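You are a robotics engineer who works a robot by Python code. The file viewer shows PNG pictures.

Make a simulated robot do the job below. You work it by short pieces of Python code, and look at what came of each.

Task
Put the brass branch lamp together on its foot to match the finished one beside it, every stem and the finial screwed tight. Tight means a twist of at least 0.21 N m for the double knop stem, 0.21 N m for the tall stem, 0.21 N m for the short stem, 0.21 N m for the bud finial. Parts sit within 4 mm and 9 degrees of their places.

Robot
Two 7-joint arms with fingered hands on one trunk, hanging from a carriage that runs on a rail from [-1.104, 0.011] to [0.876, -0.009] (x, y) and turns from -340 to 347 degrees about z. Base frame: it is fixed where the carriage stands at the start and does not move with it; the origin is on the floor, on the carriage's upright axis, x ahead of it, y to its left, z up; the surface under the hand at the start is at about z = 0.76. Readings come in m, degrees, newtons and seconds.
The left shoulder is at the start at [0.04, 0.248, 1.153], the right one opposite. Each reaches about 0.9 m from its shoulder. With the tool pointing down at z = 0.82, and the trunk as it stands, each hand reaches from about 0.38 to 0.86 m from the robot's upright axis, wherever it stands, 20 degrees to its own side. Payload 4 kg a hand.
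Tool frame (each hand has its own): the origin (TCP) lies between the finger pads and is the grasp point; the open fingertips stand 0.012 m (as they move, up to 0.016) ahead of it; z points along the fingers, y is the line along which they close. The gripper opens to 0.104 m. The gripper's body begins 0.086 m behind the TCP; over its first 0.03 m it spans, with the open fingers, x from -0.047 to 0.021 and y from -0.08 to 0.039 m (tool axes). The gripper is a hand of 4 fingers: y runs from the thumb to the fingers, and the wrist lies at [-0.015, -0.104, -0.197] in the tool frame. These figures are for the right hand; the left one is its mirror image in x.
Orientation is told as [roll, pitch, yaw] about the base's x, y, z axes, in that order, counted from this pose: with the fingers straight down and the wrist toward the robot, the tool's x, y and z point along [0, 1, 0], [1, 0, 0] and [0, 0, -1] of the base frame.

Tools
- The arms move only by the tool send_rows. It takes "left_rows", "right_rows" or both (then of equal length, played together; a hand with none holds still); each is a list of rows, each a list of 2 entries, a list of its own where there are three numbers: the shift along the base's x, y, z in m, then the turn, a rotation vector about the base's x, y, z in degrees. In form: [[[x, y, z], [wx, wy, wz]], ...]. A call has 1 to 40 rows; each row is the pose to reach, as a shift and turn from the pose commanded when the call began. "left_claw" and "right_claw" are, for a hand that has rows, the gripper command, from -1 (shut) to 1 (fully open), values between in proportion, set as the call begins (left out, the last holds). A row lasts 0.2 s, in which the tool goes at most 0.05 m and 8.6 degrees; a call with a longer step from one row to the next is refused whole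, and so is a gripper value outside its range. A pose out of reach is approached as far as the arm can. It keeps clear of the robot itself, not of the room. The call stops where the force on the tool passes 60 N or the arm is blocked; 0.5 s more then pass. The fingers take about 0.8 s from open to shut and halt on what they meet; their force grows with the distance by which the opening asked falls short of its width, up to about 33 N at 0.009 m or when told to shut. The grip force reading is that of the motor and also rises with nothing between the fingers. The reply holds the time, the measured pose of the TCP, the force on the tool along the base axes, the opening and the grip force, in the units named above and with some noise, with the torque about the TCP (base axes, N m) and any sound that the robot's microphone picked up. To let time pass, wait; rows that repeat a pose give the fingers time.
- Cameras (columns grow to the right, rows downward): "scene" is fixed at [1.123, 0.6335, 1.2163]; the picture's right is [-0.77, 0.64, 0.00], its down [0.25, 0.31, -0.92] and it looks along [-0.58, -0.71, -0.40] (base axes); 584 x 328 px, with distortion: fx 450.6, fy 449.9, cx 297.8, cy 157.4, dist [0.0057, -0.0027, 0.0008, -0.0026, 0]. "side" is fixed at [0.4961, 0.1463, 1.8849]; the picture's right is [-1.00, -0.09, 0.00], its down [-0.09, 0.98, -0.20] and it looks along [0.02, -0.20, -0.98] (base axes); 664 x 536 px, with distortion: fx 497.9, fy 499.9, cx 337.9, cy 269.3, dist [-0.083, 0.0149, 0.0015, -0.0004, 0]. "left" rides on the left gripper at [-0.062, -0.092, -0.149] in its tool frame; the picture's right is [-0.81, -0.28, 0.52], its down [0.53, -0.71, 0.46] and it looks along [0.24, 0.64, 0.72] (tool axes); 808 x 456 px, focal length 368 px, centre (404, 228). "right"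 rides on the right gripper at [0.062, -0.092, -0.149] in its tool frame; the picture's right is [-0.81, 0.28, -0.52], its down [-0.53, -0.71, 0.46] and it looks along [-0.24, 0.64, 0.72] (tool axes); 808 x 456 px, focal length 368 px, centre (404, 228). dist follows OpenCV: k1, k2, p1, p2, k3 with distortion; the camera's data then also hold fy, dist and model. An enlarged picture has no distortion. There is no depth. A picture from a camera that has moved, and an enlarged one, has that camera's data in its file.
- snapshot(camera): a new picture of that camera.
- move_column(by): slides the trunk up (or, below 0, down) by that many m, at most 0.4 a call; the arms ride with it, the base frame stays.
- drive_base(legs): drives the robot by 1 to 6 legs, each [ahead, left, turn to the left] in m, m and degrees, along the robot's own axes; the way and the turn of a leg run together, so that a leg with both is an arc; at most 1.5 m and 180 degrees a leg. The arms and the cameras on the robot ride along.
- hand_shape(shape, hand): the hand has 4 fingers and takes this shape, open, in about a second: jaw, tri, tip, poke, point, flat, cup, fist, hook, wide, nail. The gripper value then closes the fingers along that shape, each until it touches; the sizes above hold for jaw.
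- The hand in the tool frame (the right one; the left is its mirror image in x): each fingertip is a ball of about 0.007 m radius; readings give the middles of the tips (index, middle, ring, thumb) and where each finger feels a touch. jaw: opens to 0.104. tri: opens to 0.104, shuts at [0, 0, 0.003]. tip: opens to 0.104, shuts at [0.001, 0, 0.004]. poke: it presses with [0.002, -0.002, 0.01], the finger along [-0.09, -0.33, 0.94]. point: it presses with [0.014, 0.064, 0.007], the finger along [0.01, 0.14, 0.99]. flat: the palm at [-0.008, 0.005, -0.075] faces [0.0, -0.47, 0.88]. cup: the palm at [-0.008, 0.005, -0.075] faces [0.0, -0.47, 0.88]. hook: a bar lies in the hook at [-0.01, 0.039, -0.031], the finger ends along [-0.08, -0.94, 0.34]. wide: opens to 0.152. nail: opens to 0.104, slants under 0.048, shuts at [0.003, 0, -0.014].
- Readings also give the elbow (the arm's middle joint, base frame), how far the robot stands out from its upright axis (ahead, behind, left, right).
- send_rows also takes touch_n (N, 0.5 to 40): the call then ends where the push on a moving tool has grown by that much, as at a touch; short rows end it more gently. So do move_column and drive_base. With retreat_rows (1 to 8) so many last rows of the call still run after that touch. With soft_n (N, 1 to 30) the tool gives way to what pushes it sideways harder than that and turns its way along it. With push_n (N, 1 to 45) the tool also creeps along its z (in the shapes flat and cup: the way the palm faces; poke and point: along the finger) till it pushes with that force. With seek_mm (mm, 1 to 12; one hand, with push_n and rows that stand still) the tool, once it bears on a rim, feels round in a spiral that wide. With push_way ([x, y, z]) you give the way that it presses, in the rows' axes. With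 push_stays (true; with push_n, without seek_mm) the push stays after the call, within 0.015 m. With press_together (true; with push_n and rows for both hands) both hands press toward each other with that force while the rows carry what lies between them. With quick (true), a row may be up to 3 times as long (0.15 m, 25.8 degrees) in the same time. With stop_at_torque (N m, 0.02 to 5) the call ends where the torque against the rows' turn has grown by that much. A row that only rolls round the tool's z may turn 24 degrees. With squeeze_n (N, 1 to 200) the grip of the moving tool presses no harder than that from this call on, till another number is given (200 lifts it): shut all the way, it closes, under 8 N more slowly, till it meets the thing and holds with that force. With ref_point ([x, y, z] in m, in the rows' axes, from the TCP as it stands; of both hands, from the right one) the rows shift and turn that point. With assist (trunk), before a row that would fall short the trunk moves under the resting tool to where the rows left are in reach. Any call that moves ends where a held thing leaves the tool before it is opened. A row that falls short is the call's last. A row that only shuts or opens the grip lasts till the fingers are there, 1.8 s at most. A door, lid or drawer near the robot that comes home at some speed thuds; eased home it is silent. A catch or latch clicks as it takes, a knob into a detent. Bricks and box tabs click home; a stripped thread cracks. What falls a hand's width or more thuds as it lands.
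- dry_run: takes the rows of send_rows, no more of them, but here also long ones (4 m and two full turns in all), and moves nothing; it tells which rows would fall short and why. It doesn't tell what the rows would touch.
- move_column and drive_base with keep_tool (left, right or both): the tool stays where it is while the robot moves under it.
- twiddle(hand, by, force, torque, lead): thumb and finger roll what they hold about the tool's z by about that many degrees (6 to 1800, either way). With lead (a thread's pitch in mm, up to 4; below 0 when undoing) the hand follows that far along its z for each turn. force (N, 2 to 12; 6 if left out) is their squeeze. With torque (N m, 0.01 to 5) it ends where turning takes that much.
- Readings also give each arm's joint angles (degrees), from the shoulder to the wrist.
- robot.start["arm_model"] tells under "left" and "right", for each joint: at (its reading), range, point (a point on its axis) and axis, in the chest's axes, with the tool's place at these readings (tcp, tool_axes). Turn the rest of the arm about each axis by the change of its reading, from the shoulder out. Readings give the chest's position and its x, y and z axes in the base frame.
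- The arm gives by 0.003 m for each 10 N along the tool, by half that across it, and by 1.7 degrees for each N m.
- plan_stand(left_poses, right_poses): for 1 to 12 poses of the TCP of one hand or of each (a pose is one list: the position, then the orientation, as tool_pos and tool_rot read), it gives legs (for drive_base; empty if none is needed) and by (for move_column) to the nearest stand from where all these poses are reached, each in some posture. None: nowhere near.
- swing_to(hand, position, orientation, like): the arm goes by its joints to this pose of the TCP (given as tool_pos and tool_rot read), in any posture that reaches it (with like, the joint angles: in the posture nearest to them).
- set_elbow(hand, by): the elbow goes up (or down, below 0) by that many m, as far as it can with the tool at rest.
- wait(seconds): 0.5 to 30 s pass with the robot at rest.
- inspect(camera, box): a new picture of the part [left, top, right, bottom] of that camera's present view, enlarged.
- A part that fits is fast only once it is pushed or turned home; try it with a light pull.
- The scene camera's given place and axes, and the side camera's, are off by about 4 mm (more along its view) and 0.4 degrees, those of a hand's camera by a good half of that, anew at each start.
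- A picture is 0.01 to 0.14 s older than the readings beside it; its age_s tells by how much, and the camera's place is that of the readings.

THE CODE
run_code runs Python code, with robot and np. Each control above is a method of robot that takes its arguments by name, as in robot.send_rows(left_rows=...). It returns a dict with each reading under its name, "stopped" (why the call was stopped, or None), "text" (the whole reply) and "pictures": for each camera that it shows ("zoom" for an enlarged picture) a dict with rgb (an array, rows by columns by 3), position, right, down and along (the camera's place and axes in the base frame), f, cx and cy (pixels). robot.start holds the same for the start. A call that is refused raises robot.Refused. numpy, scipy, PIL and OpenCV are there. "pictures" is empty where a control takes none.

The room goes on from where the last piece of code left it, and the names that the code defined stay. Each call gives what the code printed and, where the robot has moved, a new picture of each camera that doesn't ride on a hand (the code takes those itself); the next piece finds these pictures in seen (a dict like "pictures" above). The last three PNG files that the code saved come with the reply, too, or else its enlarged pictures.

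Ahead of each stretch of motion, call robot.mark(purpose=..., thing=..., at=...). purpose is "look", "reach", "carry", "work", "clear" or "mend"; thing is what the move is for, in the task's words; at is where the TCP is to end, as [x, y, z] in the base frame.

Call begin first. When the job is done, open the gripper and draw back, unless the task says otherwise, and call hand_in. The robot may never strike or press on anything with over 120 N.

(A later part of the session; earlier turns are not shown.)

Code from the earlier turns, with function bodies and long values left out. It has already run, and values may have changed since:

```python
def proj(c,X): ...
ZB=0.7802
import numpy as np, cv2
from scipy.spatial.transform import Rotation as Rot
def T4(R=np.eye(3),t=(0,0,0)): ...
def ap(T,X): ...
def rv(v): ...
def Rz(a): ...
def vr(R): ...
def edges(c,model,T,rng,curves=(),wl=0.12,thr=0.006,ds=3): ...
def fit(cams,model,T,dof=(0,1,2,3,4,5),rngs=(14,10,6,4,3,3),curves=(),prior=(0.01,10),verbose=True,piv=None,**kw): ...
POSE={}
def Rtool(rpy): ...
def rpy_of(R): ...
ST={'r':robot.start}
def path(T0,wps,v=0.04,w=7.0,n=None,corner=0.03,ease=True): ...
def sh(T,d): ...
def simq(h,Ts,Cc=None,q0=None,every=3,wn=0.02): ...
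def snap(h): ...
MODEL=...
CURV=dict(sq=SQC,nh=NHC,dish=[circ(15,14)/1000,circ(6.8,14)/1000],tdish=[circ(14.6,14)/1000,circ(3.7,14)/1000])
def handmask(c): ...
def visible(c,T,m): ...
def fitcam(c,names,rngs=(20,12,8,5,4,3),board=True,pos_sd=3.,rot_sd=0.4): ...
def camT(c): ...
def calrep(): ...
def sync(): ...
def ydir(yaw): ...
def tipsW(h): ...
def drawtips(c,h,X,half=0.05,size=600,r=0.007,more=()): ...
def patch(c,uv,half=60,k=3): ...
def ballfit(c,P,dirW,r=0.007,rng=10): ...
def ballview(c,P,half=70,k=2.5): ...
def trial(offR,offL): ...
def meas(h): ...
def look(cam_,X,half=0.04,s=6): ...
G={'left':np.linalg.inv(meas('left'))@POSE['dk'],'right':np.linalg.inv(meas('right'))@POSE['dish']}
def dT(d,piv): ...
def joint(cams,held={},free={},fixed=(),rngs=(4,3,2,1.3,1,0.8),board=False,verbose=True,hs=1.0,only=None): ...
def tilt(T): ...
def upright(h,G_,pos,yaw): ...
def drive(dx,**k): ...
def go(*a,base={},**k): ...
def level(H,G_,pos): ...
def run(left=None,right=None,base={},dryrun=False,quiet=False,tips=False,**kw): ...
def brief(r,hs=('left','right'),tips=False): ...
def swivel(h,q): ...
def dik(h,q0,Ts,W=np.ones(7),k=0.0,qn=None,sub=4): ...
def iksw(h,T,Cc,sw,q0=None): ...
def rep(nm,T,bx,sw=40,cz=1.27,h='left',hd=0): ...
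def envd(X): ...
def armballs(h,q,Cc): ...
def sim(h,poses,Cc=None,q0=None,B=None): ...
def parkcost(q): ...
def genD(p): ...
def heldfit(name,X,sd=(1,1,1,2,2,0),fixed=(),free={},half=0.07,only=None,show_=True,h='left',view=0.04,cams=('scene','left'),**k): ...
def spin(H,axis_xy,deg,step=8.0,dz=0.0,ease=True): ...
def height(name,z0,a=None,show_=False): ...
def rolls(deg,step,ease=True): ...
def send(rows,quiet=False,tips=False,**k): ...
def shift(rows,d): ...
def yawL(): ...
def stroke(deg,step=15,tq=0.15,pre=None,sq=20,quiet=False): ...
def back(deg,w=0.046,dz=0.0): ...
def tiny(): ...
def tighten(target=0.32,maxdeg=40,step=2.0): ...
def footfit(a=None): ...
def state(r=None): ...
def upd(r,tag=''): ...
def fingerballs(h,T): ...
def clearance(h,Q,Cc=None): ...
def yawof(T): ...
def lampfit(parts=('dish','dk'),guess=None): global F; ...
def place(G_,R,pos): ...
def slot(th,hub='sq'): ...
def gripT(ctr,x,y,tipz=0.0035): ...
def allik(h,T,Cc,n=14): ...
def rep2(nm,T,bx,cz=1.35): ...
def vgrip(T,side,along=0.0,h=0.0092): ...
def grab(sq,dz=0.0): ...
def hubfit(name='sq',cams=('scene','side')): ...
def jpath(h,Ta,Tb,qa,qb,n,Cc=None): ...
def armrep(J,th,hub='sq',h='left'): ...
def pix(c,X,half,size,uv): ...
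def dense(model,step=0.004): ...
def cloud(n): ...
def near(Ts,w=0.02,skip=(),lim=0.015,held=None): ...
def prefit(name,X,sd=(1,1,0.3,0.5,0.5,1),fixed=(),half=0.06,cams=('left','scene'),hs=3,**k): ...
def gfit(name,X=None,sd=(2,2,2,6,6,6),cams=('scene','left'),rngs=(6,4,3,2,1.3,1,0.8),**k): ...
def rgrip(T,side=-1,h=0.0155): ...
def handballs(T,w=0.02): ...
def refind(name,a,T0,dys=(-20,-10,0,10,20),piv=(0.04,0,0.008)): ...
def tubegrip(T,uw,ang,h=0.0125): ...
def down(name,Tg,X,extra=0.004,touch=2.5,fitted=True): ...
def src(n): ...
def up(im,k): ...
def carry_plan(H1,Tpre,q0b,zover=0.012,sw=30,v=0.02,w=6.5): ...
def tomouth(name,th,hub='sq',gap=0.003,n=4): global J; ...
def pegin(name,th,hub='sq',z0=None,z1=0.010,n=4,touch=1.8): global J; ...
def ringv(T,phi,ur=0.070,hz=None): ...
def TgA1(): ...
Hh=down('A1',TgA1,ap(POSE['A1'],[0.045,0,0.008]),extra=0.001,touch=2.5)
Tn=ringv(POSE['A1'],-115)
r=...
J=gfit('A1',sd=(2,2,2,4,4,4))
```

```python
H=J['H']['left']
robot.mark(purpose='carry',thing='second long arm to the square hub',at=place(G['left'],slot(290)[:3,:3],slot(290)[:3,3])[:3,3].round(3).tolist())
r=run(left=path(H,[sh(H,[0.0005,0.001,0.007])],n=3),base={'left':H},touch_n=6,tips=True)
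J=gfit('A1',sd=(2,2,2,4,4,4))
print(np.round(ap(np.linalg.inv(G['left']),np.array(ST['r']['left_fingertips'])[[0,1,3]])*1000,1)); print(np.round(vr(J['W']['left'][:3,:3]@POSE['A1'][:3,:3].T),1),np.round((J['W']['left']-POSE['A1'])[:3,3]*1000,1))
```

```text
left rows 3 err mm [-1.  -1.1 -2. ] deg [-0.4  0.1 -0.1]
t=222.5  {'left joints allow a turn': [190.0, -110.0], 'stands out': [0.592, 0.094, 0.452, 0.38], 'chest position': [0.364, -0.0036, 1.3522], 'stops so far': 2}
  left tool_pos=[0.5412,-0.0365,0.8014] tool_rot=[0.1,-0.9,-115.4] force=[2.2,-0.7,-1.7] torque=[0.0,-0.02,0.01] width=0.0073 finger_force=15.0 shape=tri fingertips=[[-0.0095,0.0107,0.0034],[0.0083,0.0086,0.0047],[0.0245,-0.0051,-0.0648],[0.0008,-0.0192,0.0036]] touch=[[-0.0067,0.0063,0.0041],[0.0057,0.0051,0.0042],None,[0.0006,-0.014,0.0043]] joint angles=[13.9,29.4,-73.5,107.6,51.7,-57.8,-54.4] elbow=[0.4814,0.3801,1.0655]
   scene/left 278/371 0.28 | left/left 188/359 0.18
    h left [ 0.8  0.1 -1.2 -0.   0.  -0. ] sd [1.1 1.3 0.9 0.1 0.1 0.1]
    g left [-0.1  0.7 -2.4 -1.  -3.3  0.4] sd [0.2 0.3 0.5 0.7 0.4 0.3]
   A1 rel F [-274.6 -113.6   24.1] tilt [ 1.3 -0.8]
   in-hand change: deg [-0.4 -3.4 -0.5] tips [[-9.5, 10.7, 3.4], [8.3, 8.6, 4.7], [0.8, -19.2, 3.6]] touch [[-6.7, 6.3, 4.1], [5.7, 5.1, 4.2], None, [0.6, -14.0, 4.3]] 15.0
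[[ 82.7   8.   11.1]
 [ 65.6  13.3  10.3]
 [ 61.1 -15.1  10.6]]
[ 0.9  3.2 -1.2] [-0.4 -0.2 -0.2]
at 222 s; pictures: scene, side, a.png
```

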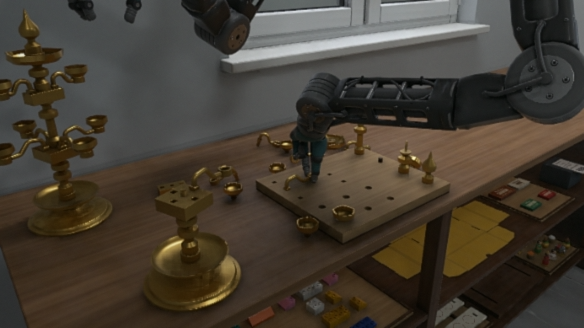

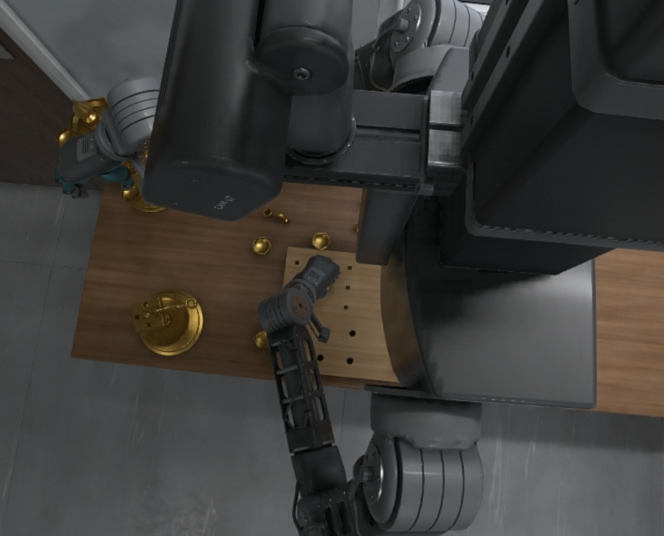

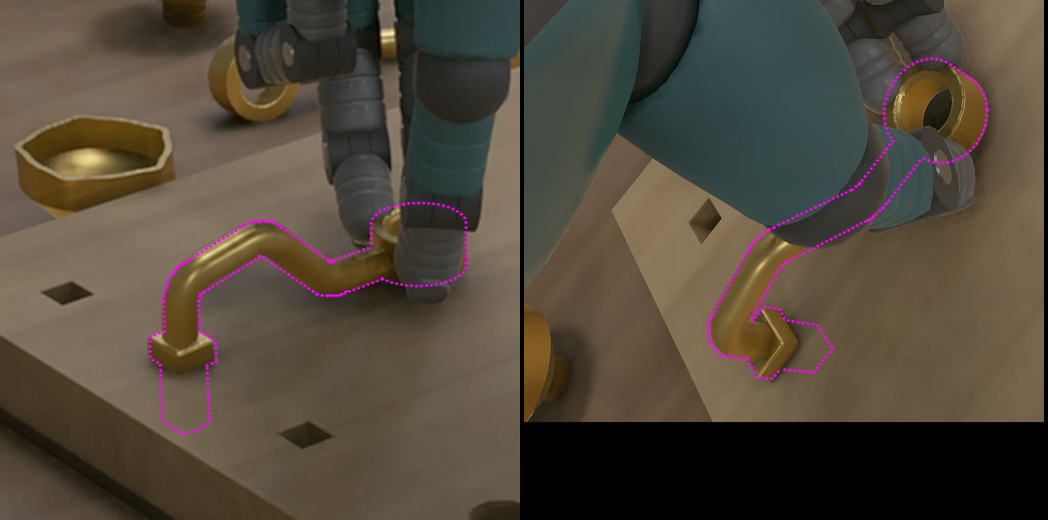

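```python
H=J['H']['left']; W=J['W']['left']
Wt=T4(Rz(yawof(W)),W[:3,3]+[0.0009,0.0,0.0045]); T=Wt@np.linalg.inv(G['left'])
print(np.round((T-H)[:3,3]*1000,1),np.round(vr(T[:3,:3]@H[:3,:3].T),1))
p=path(H,[T],n=2,ease=False); r=run(left=p+[T],base={'left':H},touch_n=6,tips=True)
J=gfit('A1',sd=(2,2,2,4,4,4))
print(np.round(ap(np.linalg.inv(G['left']),np.array(ST['r']['left_fingertips'])[[0,1,3]])*1000,1)); print(np.round(vr(J['W']['left'][:3,:3]@POSE['A1'][:3,:3].T),1),np.round((J['W']['left']-POSE['A1'])[:3,3]*1000,1))
```

```text
[0.6 0.2 3. ] [-0.8 -1.3  0. ]
   left rows 3 err mm [0.1 0.2 1. ] deg [-0.1  0.2 -0.1]
t=223.5  {'left joints allow a turn': [190.0, -110.0], 'stands out': [0.592, 0.094, 0.456, 0.381], 'chest position': [0.3643, -0.0041, 1.3512], 'stops so far': 2}
  left tool_pos=[0.5426,-0.036,0.8041] tool_rot=[1.5,-1.3,-115.5] force=[4.7,-2.6,-4.5] torque=[-0.04,0.04,-0.05] width=0.0074 finger_force=15.2 shape=tri fingertips=[[-0.0095,0.0107,0.0034],[0.0064,0.0095,0.0043],[0.0244,-0.0043,-0.0664],[0.0007,-0.0178,0.0043]] touch=[[-0.0069,0.0059,0.0033],[0.0059,0.0069,0.0056],None,[-0.0001,-0.0135,0.0037]] joint angles=[13.5,30.2,-73.5,108.6,51.1,-56.8,-54.7] elbow=[0.4798,0.3847,1.0673]
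   scene/left 276/368 0.26 | left/left 199/363 0.20
    h left [ 0.3  0.1 -0.9 -0.   0.   0. ] sd [1.1 1.3 0.9 0.1 0.1 0.1]
    g left [-0.3  0.3 -2.6 -0.5 -2.8  0.6] sd [0.2 0.3 0.5 0.6 0.4 0.3]
   A1 rel F [-273.9 -113.4   24.7] tilt [ 3.  -0.4]
   in-hand change: deg [-0.7 -2.8 -0.7] tips [[-9.5, 10.7, 3.4], [6.4, 9.5, 4.3], [0.7, -17.8, 4.3]] touch [[-6.9, 5.9, 3.3], [5.9, 6.9, 5.6], None, [-0.1, -13.5, 3.7]] 15.2
[[ 83.    7.1  10.7]
 [ 68.   12.6  11. ]
 [ 61.8 -14.5  10.4]]
[ 0.4  5.  -0.6] [ 0.3 -0.   0.4]
at 223 s; pictures: scene, side, a.png
```

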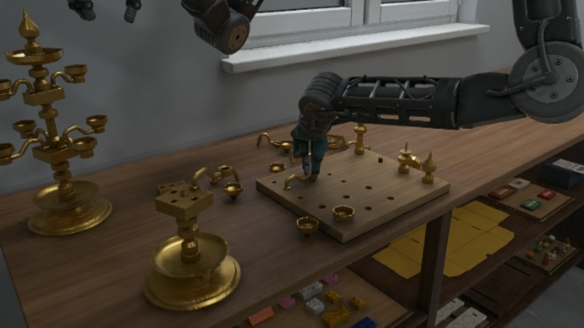

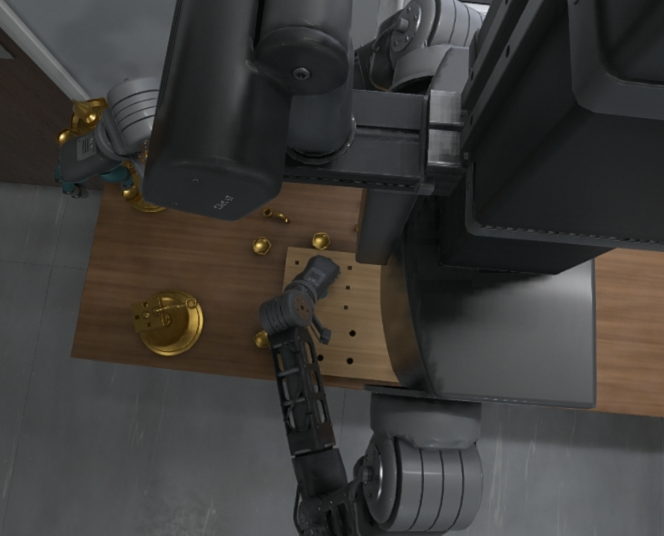

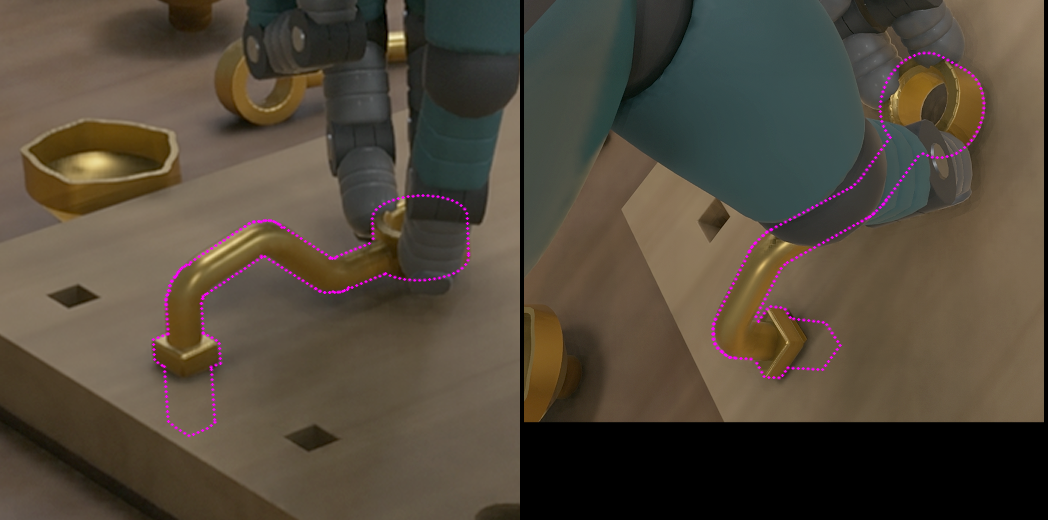

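```python
rows=[[[0,0,-0.0012],[0,-1.5,0]],[[0,0,-0.002],[0,-3.5,0]],[[0,0,-0.002],[0,-5.5,0]],[[0,0,-0.002],[0,-5.5,0]],[[0,0,-0.002],[0,-5.5,0]]]
r=send(rows,tips=True,ref_point=[0.001,0.002,-0.007])
def rA1():
    global J
    J=gfit('A1',sd=(2,2,2,4,4,4),verbose=False)
    print(np.round(ap(np.linalg.inv(G['left']),np.array(ST['r']['left_fingertips'])[[0,1,3]])*1000,1).tolist(),'rot',np.round(vr(J['W']['left'][:3,:3]@POSE['A1'][:3,:3].T),1),'shift',np.round((J['W']['left']-POSE['A1'])[:3,3]*1000,1))
rA1()
```

```text
t=224.9  {'left joints allow a turn': [200.0, -90.0], 'stands out': [0.591, 0.094, 0.459, 0.381], 'chest position': [0.3648, -0.0038, 1.3525], 'stops so far': 2}
  left tool_pos=[0.54,-0.0384,0.8039] tool_rot=[6.3,0.9,-115.5] force=[-1.1,-1.6,-0.7] mean force=[0.57,-0.85,-0.79] torque=[-0.05,0.07,-0.03] width=0.0079 finger_force=14.7 shape=tri fingertips=[[-0.0095,0.0107,0.0034],[0.0086,0.0089,0.0055],[0.0244,-0.0043,-0.0664],[-0.0006,-0.0176,0.004]] touch=[[-0.007,0.007,0.0041],[0.0066,0.0048,0.0047],None,[-0.001,-0.0123,0.0043]] joint angles=[12.0,30.9,-74.6,111.1,43.1,-55.1,-52.6] elbow=[0.4692,0.3875,1.0695]
   A1 rel F [-276.  -114.1   31.4] tilt [-3.1  0.2]
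   in-hand change: deg [ 0.   1.  -1.4] tips [[-9.5, 10.7, 3.4], [8.6, 8.9, 5.5], [-0.6, -17.6, 4.0]] touch [[-7.0, 7.0, 4.1], [6.6, 4.8, 4.7], None, [-1.0, -12.3, 4.3]] 14.7
[[82.4, 6.6, 11.6], [65.3, 13.0, 10.5], [62.0, -14.9, 11.4]] rot [-0.2 -1.2  0.7] shift [-1.8 -0.8  7.1]
at 225 s; pictures: scene, side, a.png
```

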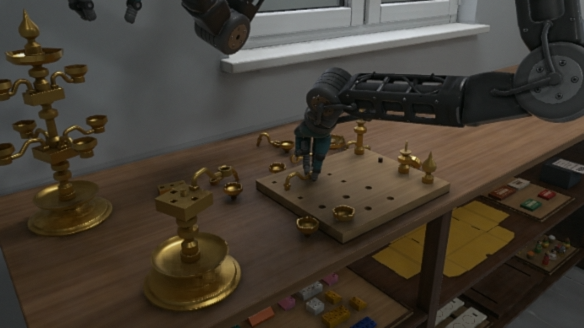

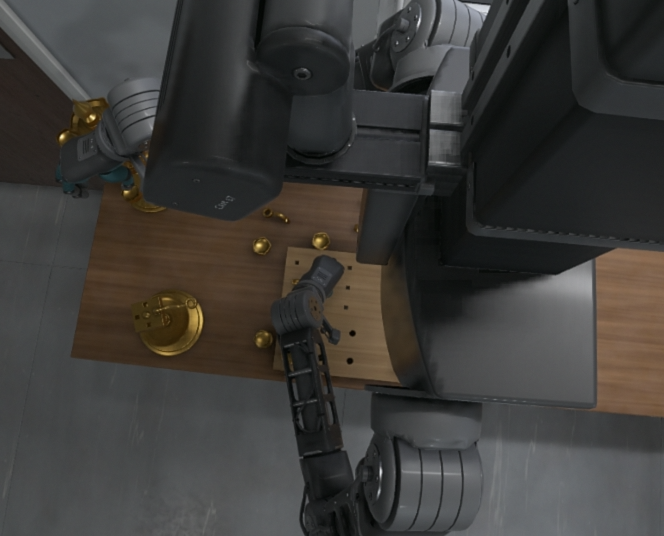

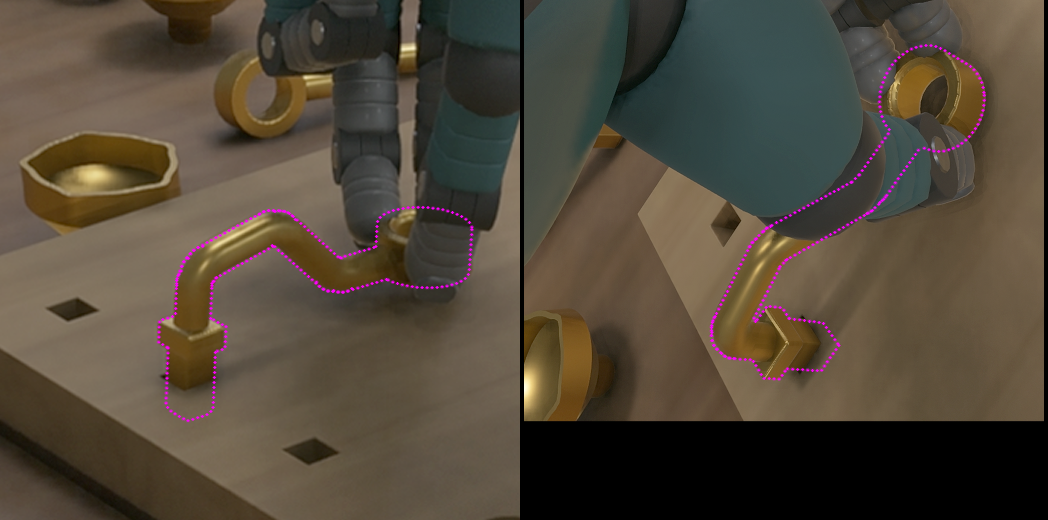

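```python
rows=[[[0.0004,0.0003,0.003],[0,0,0]],[[0.0006,0.0005,0.007],[0,0,0]],[[0.0006,0.0005,0.012],[0,0,0]],[[0.0006,0.0005,0.017],[0,0,0]],[[0.0006,0.0005,0.021],[0,0,0]]]
r=send(rows,tips=True,touch_n=3)
rA1()
```

```text
t=226.4  {'left joints allow a turn': [200.0, -100.0], 'stands out': [0.591, 0.094, 0.465, 0.38], 'chest position': [0.3648, -0.0038, 1.3525], 'stops so far': 2}
  left tool_pos=[0.5421,-0.0346,0.8237] tool_rot=[6.4,1.1,-115.3] force=[0.6,0.5,0.0] torque=[-0.02,0.01,0.02] width=0.0079 finger_force=14.8 shape=tri fingertips=[[-0.0096,0.0113,0.0043],[0.0086,0.0058,0.0032],[0.0244,-0.0043,-0.0664],[-0.0014,-0.0173,0.0037]] touch=[[-0.0069,0.0071,0.0046],[0.0051,0.0028,0.0036],None,[-0.0018,-0.0127,0.0029]] joint angles=[12.5,31.9,-73.9,114.8,43.0,-57.5,-50.7] elbow=[0.4694,0.392,1.0705]
   A1 rel F [-273.5 -109.8   56. ] tilt [-6.6 -1.3]
   in-hand change: deg [2.5 2.3 2.4] tips [[-9.6, 11.3, 4.3], [8.6, 5.8, 3.2], [-1.4, -17.3, 3.7]] touch [[-6.9, 7.1, 4.6], [5.1, 2.8, 3.6], None, [-1.8, -12.7, 2.9]] 14.8
[[82.8, 10.3, 12.6], [63.9, 12.5, 13.8], [63.8, -12.6, 11.9]] rot [ 1.5 -4.6 -1.3] shift [ 0.7  3.5 31.7]
at 226 s; pictures: scene, side, a.png
```

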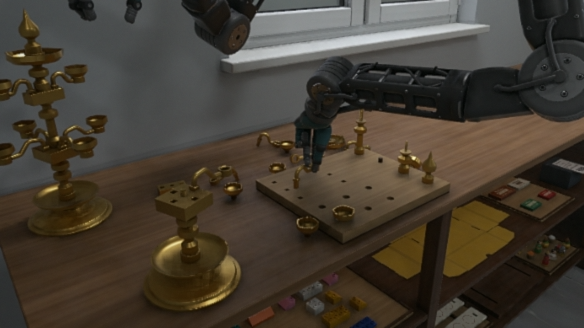

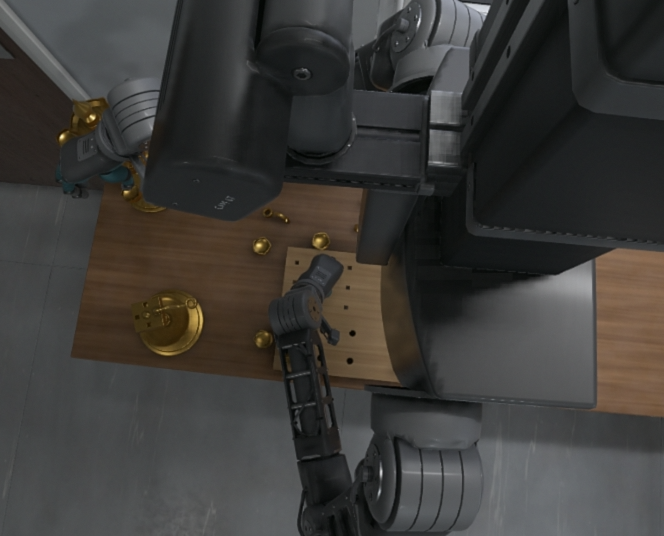

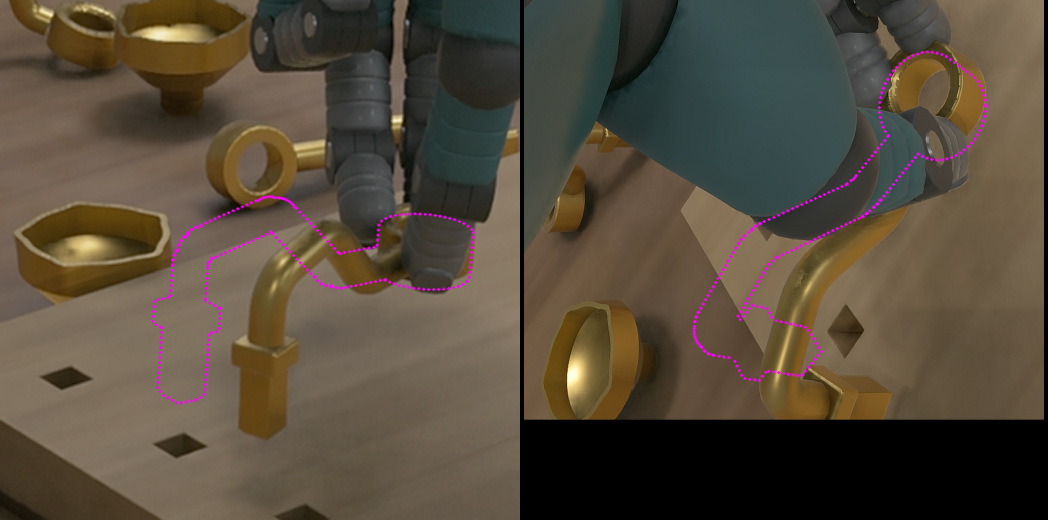

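```python
def gsearch(name,G0,ur=0.070,yaws=(-30,-20,-10,0,10,20,30),cams=('scene','left'),pit=(0,)):
    H=meas('left'); X=ap(H@G0,[ur*0.55,0,0.005]); cs=[look(c,X,0.09,s={'left':3}.get(c,6)) for c in cams]; best=None; c0=np.array([ur,0,0.0073])
    for a in yaws:
      for b in pit:
        R=Rz(a)@rv([0,b,0]); T=H@G0@T4(R,c0-R@c0)
        T=fit(cs,MODEL[name],T,rngs=(24,16,10,6,4),prior=(0.003,6),verbose=False,piv=ap(T,c0)); sc=0
        for c in cs:
            X_,uv,N,w=edges(c,MODEL[name],T,4); sc+=np.sum(w*(np.abs(np.sum((proj(c,ap(T,X_))-uv)*N,1))<2.0))
        if best is None or sc>best[0]: best=(sc,T,a,b)
    print('  gsearch',round(best[0]),best[2:],'yaw %.1f'%yawof(best[1])); return np.linalg.inv(H)@best[1]
G['left']=gsearch('A1',G['left'],yaws=(10,20,30,40))
rA1(); print(yawof(J['W']['left']))
```

```text
gsearch 518 (20, 0) yaw -161.8
   A1 rel F [-279.2  -87.8   53.5] tilt [-3.7  0.6]
   in-hand change: deg [-0.4  0.2 -0.1] tips [[-9.6, 11.3, 4.3], [8.6, 5.8, 3.2], [-1.4, -17.3, 3.7]] touch [[-6.9, 7.1, 4.6], [5.1, 2.8, 3.6], None, [-1.8, -12.7, 2.9]] 14.8
[[83.2, 5.8, 8.9], [66.3, 14.2, 10.9], [57.6, -9.4, 9.9]] rot [-1.5 -1.6 18.4] shift [-5.  25.6 29.2]
-161.77572282257313
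at 226 s; pictures: a.png
```

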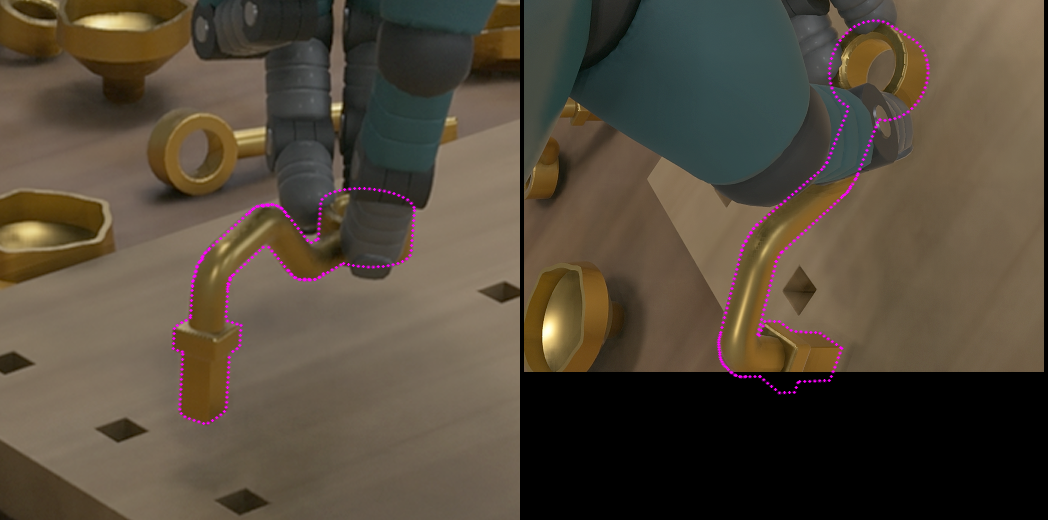

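```python
H=J['H']['left']; Gl=G['left']; S=slot(290)
Tpre=place(Gl,S[:3,:3],S[:3,3]+[0,0,0.0173+0.014]); print(np.round(rpy_of(Tpre[:3,:3]),1),np.round(Tpre[:3,3],3))
from scipy.spatial.transform import Slerp
def blend(A,B,ts,pos):
    sl=Slerp([0,1],Rot.from_matrix([A[:3,:3],B[:3,:3]])); return [T4(sl(t).as_matrix(),p_) for t,p_ in zip(ts,pos)]
wp=blend(H,Tpre,[0.03,0.35,0.85,1.0],[H[:3,3]+[0.01,0,0.035],[0.68,-0.065,0.915],[0.86,-0.06,0.965],Tpre[:3,3]+[0,-0.004,0.008]])+[Tpre]
p=path(H,wp,v=0.026,w=6.0,corner=0.02); print(len(p))
near(p,w=0.01,skip=('A1',),held=('A1',Gl),lim=0.035); Q=sim('left',p)
if run(left=p,base={'left':H},dryrun=True):
    r=run(left=p,base={'left':H})
    J=gfit('A1',sd=(2,2,2,6,6,6),free={'sq':(1,1,0.5,0.5,0.5,2)},half=0.08,view=0.07,rngs=(9,6,4,3,2,1.3,1,0.8)); armrep(J,290)
```

```text
[  2.8   0.1 -23.4] [ 0.921 -0.005  0.951]
23
  near {'A4': (np.float64(18.3), 'held', 22), 'dk': (np.float64(14.3), 'held', 22), 'sq': (np.float64(13.9), 'held', 22)}
  sim left [ 25.   6. -40.  92.   8. -73.  17.] e 0.000 sw 22 min j2 6 elb [0.56 0.26 1.07] {}
23 rows: every row is in reach
   left rows 23 err mm [-0.9 -0.6  1.9] deg [-0.   0.  -0.1]
t=231.4  {'left joints allow a turn': [120.0, -60.0], 'stands out': [0.606, 0.094, 0.368, 0.38], 'chest position': [0.363, -0.0038, 1.3516], 'stops so far': 2}
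  left tool_pos=[0.9191,-0.0062,0.9562] tool_rot=[2.8,0.1,-23.5] force=[0.1,-0.5,-0.6] torque=[-0.03,0.0,0.0] width=0.0079 finger_force=14.5 joint angles=[31.6,11.9,-47.7,92.6,13.7,-72.6,24.9] elbow=[0.588,0.2901,1.0884]
   scene/left 232/339 0.20 | scene/sq 340/372 0.10 | left/left 177/331 0.12
    h left [ 2.8 -0.7 -1.7 -0.   0.  -0. ] sd [0.7 1.6 0.9 0.1 0.1 0.1]
    g left [-0.4  3.7 -1.3 -3.4 -1.7 -4. ] sd [0.2 0.4 0.5 0.4 0.2 0.2]
    p sq [ 0.1  0.1  0.1 -0.  -0.   0.2] sd [0.3 0.6 0.3 0.2 0.3 0.4]
   A1 rel F [ 12.7 -20.  178.9] tilt [2.8 2.6]
   in-hand change: deg [ 1.1 -3.5  4.1] tips [[-8.9, 11.0, 4.1], [7.4, 7.2, 4.5], [0.9, -17.0, 3.2]] touch [[-7.6, 7.0, 4.5], [4.7, 2.8, 4.2], None, [-0.8, -11.4, 2.6]] 14.5
   peg tip in slot frame [ 2.4  4.6 12.2] rot [-3.4 -1.6 -4.4]
at 231 s; pictures: scene, side, a.png
```

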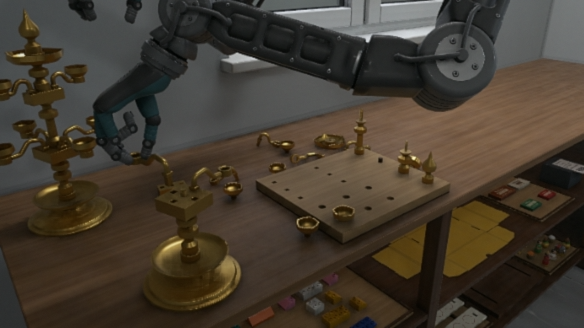

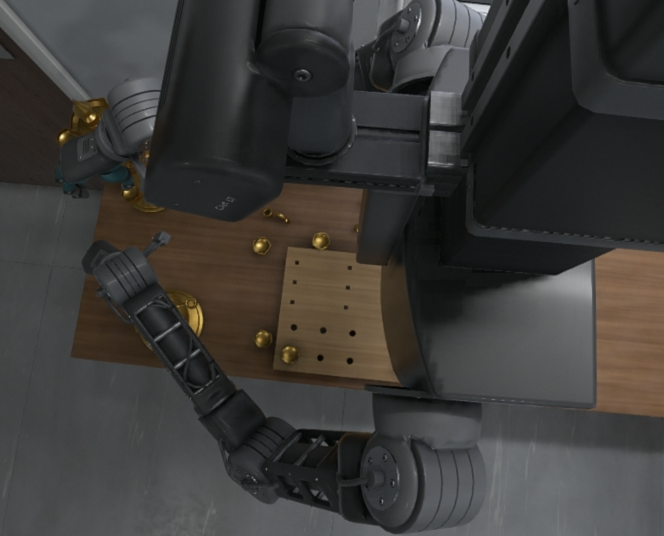

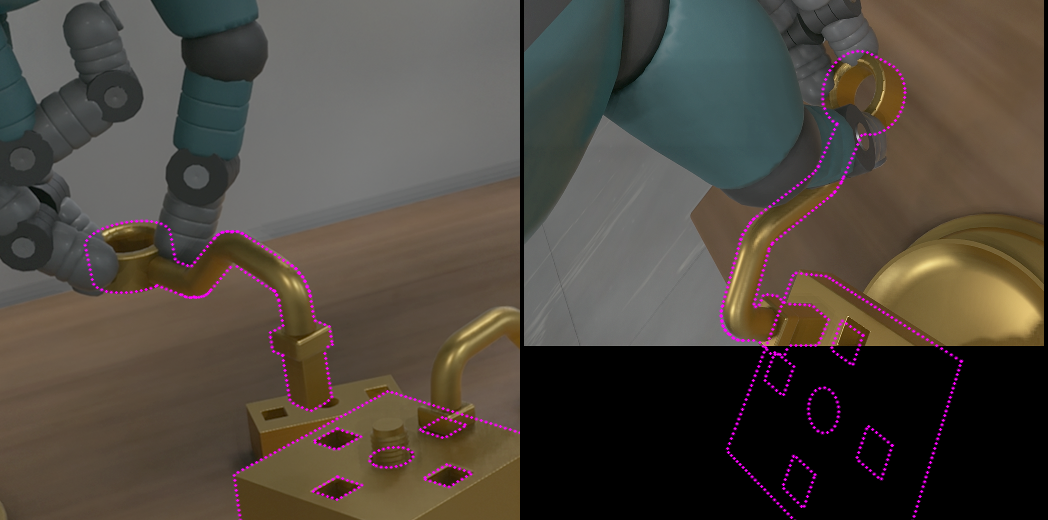

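```python
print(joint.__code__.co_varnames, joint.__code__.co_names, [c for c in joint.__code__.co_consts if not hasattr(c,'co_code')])
print(type(MODEL['sq']),[np.shape(m) for m in MODEL['sq']],[np.shape(c) for c in CURV['sq']])
def shifted(name,off):
    off=np.array(off); MODEL['tmp']=[np.asarray(m)-off for m in MODEL[name]]; CURV['tmp']=[np.asarray(c)-off for c in CURV.get(name,())]; POSE['tmp']=POSE[name]@T4(t=off); return off
def afit(name,th,hub='sq',sd=(1,1,1,2,2,2),rngs=(5,4,3,2,1.3,1,0.8),verbose=False,view=0.05,ru=0.010,cams=('scene','left')):
    global J
    S=slot(th,hub); off=shifted(hub,ap(np.linalg.inv(POSE[hub]),S[:3,3]+ru*S[:3,0]))
    J=gfit(name,X=S[:3,3]+0.022*S[:3,0]+[0,0,0.012],sd=sd,free={'tmp':(1,1,0.5,0.5,0.5,2)},half=0.08,view=view,rngs=rngs,verbose=verbose,cams=cams)
    J['P'][hub]=J['P'].pop('tmp')@T4(t=-off); POSE.pop('tmp'); armrep(J,th,hub)
afit('A1',290,verbose=True,sd=(2,2,2,4,4,4))
```

```text
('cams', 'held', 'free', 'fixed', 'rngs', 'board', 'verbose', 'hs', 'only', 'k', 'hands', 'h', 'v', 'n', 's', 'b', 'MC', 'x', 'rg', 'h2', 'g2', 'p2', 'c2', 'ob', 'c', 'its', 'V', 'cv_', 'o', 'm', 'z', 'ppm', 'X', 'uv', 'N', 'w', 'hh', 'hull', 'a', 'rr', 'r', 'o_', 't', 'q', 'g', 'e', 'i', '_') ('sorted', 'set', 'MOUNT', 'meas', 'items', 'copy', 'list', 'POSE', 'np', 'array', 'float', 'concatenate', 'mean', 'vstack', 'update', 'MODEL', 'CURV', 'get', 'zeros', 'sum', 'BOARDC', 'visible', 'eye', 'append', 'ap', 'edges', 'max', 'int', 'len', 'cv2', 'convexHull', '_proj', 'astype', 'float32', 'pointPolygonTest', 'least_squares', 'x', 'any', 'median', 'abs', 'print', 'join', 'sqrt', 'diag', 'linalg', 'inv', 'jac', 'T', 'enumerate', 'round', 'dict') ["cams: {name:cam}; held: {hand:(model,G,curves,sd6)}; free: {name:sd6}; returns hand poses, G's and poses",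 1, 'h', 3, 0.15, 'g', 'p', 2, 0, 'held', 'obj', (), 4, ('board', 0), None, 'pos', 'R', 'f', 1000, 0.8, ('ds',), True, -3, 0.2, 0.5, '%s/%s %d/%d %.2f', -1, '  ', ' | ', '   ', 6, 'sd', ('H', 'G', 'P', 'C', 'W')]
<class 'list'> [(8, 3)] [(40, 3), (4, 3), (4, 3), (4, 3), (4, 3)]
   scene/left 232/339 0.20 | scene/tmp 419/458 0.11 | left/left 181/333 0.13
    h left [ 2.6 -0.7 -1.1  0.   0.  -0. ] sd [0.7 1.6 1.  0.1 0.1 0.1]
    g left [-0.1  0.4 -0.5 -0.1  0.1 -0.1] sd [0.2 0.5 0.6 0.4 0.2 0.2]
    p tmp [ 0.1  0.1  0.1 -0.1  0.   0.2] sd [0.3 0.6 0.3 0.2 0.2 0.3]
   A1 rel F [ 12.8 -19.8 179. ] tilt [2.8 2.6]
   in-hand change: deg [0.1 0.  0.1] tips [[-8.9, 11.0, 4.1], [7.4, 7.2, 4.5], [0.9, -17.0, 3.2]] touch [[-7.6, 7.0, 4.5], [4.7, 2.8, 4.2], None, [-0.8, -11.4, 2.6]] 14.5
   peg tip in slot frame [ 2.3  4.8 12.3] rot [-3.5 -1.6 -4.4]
at 231 s; pictures: a.png
```

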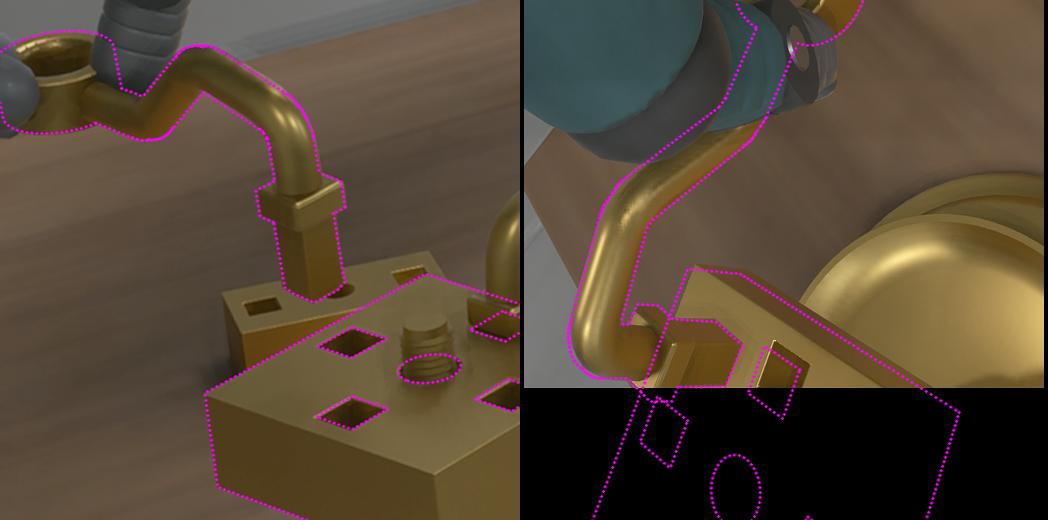

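```python
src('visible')
def visible(c,T,m):
    V=np.vstack(m); V=np.vstack([V,V.mean(0),(V+V.mean(0))/2]); X=ap(T,V)
    if ((X-c['pos'])@c['R'][2]).min()<0.02: return False
    uv=proj(c,X); h,w=c['rgb'].shape[:2]
    return np.mean((uv[:,0]>0)&(uv[:,0]<w)&(uv[:,1]>0)&(uv[:,1]<h))>0.1
def afit(name,th,hub='sq',sd=(1,1,1,2,2,2),rngs=(5,4,3,2,1.3,1,0.8),verbose=False,view=0.05,cams=('scene','left'),fixed=()):
    global J
    S=slot(th,hub)
    J=gfit(name,X=S[:3,3]+0.022*S[:3,0]+[0,0,0.012],sd=sd,free={hub:(1,1,0.5,0.5,0.5,2)},half=0.08,view=view,rngs=rngs,verbose=verbose,cams=cams,fixed=fixed); armrep(J,th,hub)
afit('A1',290,verbose=True,sd=(2,2,2,4,4,4))
```

```text
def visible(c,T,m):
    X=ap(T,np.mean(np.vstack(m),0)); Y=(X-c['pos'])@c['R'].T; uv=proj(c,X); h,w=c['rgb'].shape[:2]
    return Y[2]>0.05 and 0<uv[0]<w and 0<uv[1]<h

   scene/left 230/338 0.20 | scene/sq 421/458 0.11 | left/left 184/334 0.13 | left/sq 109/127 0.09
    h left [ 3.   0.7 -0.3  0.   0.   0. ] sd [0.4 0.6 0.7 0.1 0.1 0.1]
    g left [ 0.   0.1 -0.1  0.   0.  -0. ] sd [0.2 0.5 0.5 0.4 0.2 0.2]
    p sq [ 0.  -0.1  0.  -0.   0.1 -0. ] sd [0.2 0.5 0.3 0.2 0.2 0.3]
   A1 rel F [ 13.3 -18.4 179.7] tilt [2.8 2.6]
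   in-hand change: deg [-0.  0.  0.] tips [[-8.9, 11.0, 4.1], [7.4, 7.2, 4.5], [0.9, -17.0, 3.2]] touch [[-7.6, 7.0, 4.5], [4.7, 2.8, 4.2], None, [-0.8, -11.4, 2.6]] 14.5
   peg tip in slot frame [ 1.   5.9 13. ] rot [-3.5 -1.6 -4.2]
at 231 s; pictures: a.png
```

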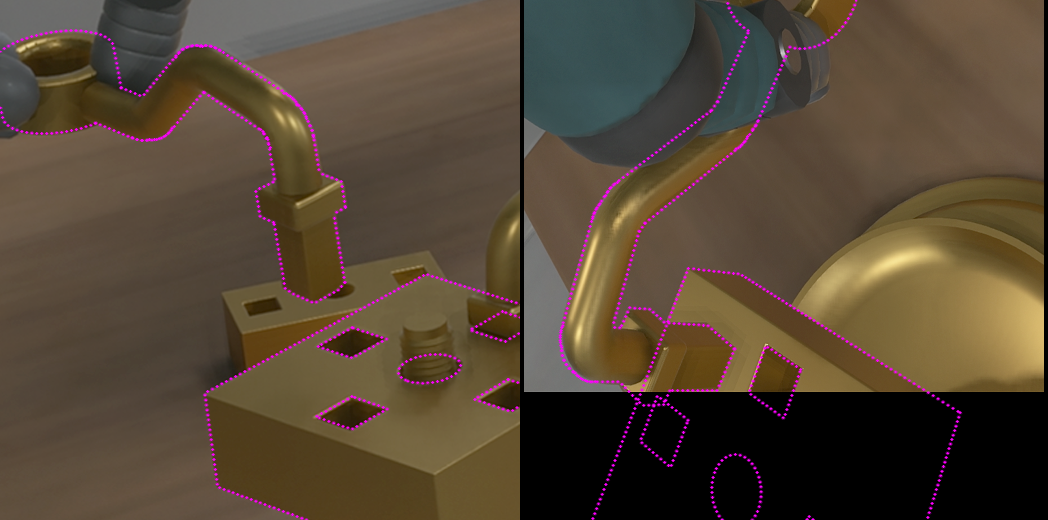

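```python
def tomouth(name,th,hub='sq',gap=0.003,n=4):
    POSE[hub]=J['P'].get(hub,POSE[hub]); S=slot(th,hub); H=J['H']['left']
    T=place(G['left'],S[:3,:3],S[:3,3]+[0,0,0.0173+gap])
    r=run(left=path(H,[T],n=n),base={'left':H},touch_n=3,quiet=True); afit(name,th,hub); print(r['stopped'],r['left_force'])
def pegin(name,th,hub='sq',z0=None,z1=0.010,n=4,touch=1.8):
    POSE[hub]=J['P'].get(hub,POSE[hub]); S=slot(th,hub); H=J['H']['left']
    z0=(J['W']['left'][2,3]-S[2,3]) if z0 is None else z0
    T0=place(G['left'],S[:3,:3],S[:3,3]+[0,0,z0]); T1=place(G['left'],S[:3,:3],S[:3,3]+[0,0,z1])
    r=run(left=[T0]+path(T0,[T1],n=n,ease=False),base={'left':H},touch_n=touch,quiet=True); afit(name,th,hub); print(r['stopped'],r['left_force'],r['left_torque'])
tomouth('A1',290)
```

```text
A1 rel F [  6.  -21.7 170.4] tilt [0.3 0.3]
   in-hand change: deg [-0.2 -0.4 -0. ] tips [[-8.9, 11.0, 4.1], [7.4, 7.2, 4.5], [0.9, -17.0, 3.2]] touch [[-6.6, 6.6, 3.6], [4.5, 3.2, 3.9], None, [-1.0, -12.4, 3.2]] 15.0
   peg tip in slot frame [ 1.2 -1.2  3.7] rot [-0.4 -0.2 -0.1]
None [0.1, 0.2, 0.5]
at 233 s; pictures: scene, side, a.png
```

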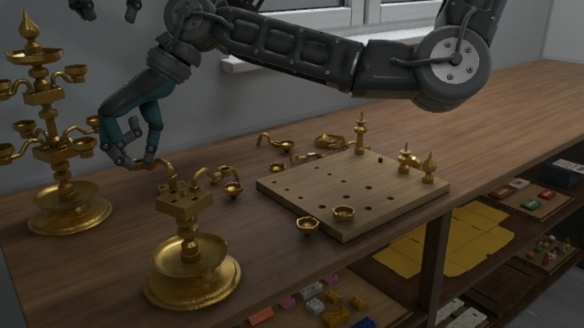

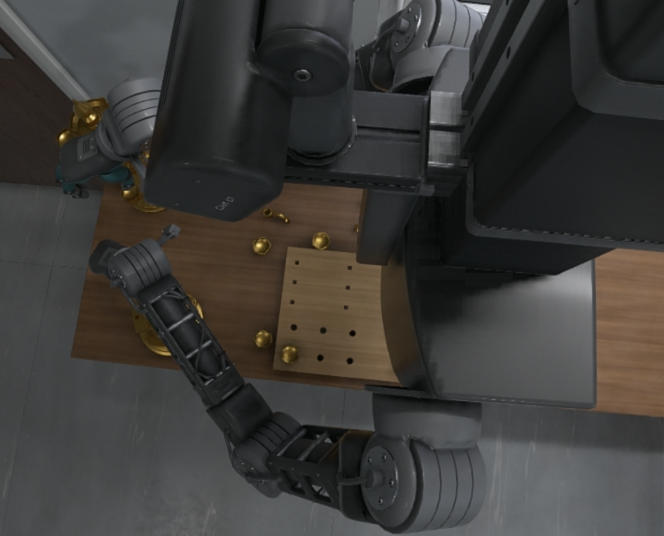

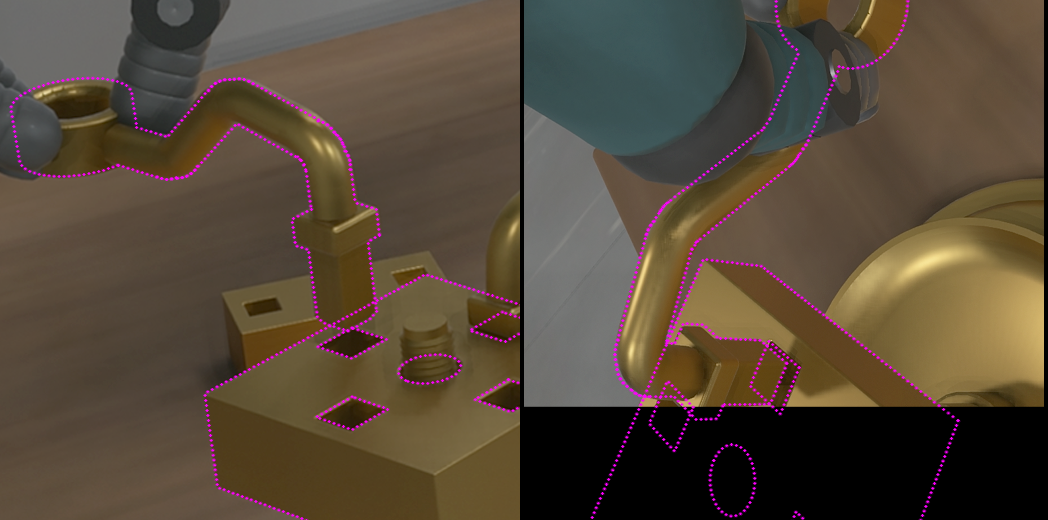

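```python
pegin('A1',290,z0=0.0195,z1=0.011,n=4)
```

```text
A1 rel F [  5.7 -20.2 160.3] tilt [-0.6 -0.5]
   in-hand change: deg [-0.3  0.6 -0.6] tips [[-8.9, 11.0, 4.1], [7.4, 7.2, 4.5], [0.9, -17.0, 3.2]] touch [[-7.7, 7.4, 4.1], [6.1, 3.2, 3.4], None, [-0.7, -13.0, 2.2]] 15.6
   peg tip in slot frame [-0.2 -0.6 -6.3] rot [0.7 0.2 0.4]
stopped in row 5 (left hand): the force on the tool changed by as much as was asked; the commanded pose now lies on the row's line, as far along as the tool got [-0.3, -0.3, -0.7] [-0.03, -0.02, 0.0]
at 234 s; pictures: scene, side, a.png
```

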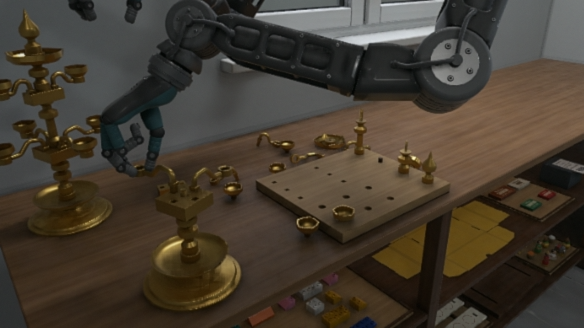

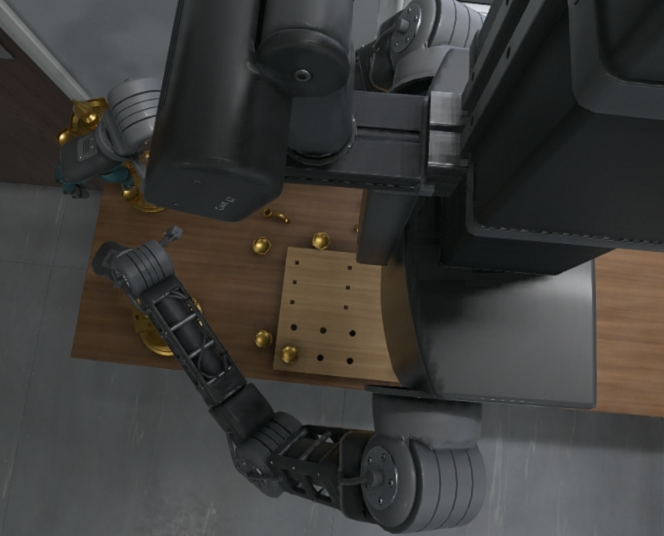

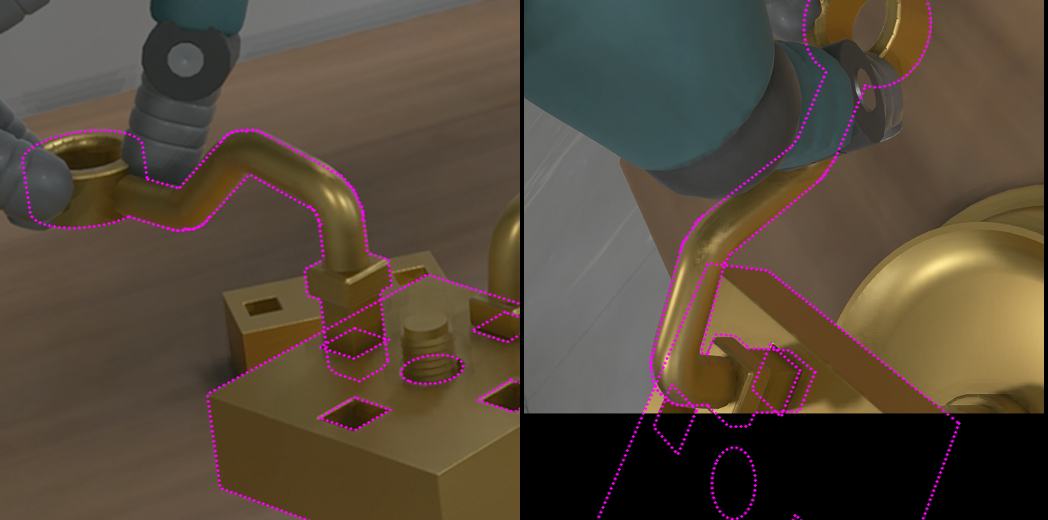

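```python
pegin('A1',290,z0=0.009,z1=-0.001,n=4,touch=2.5)
```

```text
A1 rel F [  5.8 -19.1 149.1] tilt [-0.3 -1.1]
   in-hand change: deg [ 0.4  1.2 -0.1] tips [[-8.9, 11.0, 4.1], [7.4, 7.2, 4.5], [0.9, -17.0, 3.2]] touch [[-6.6, 7.0, 3.7], [5.5, 2.7, 3.5], None, [-1.9, -11.4, 3.9]] 14.6
   peg tip in slot frame [ -0.4  -0.3 -17.3] rot [ 0.7  0.9 -0.5]
None [0.5, -0.8, 0.5] [-0.01, 0.0, 0.0]
at 237 s; pictures: scene, side, a.png
```

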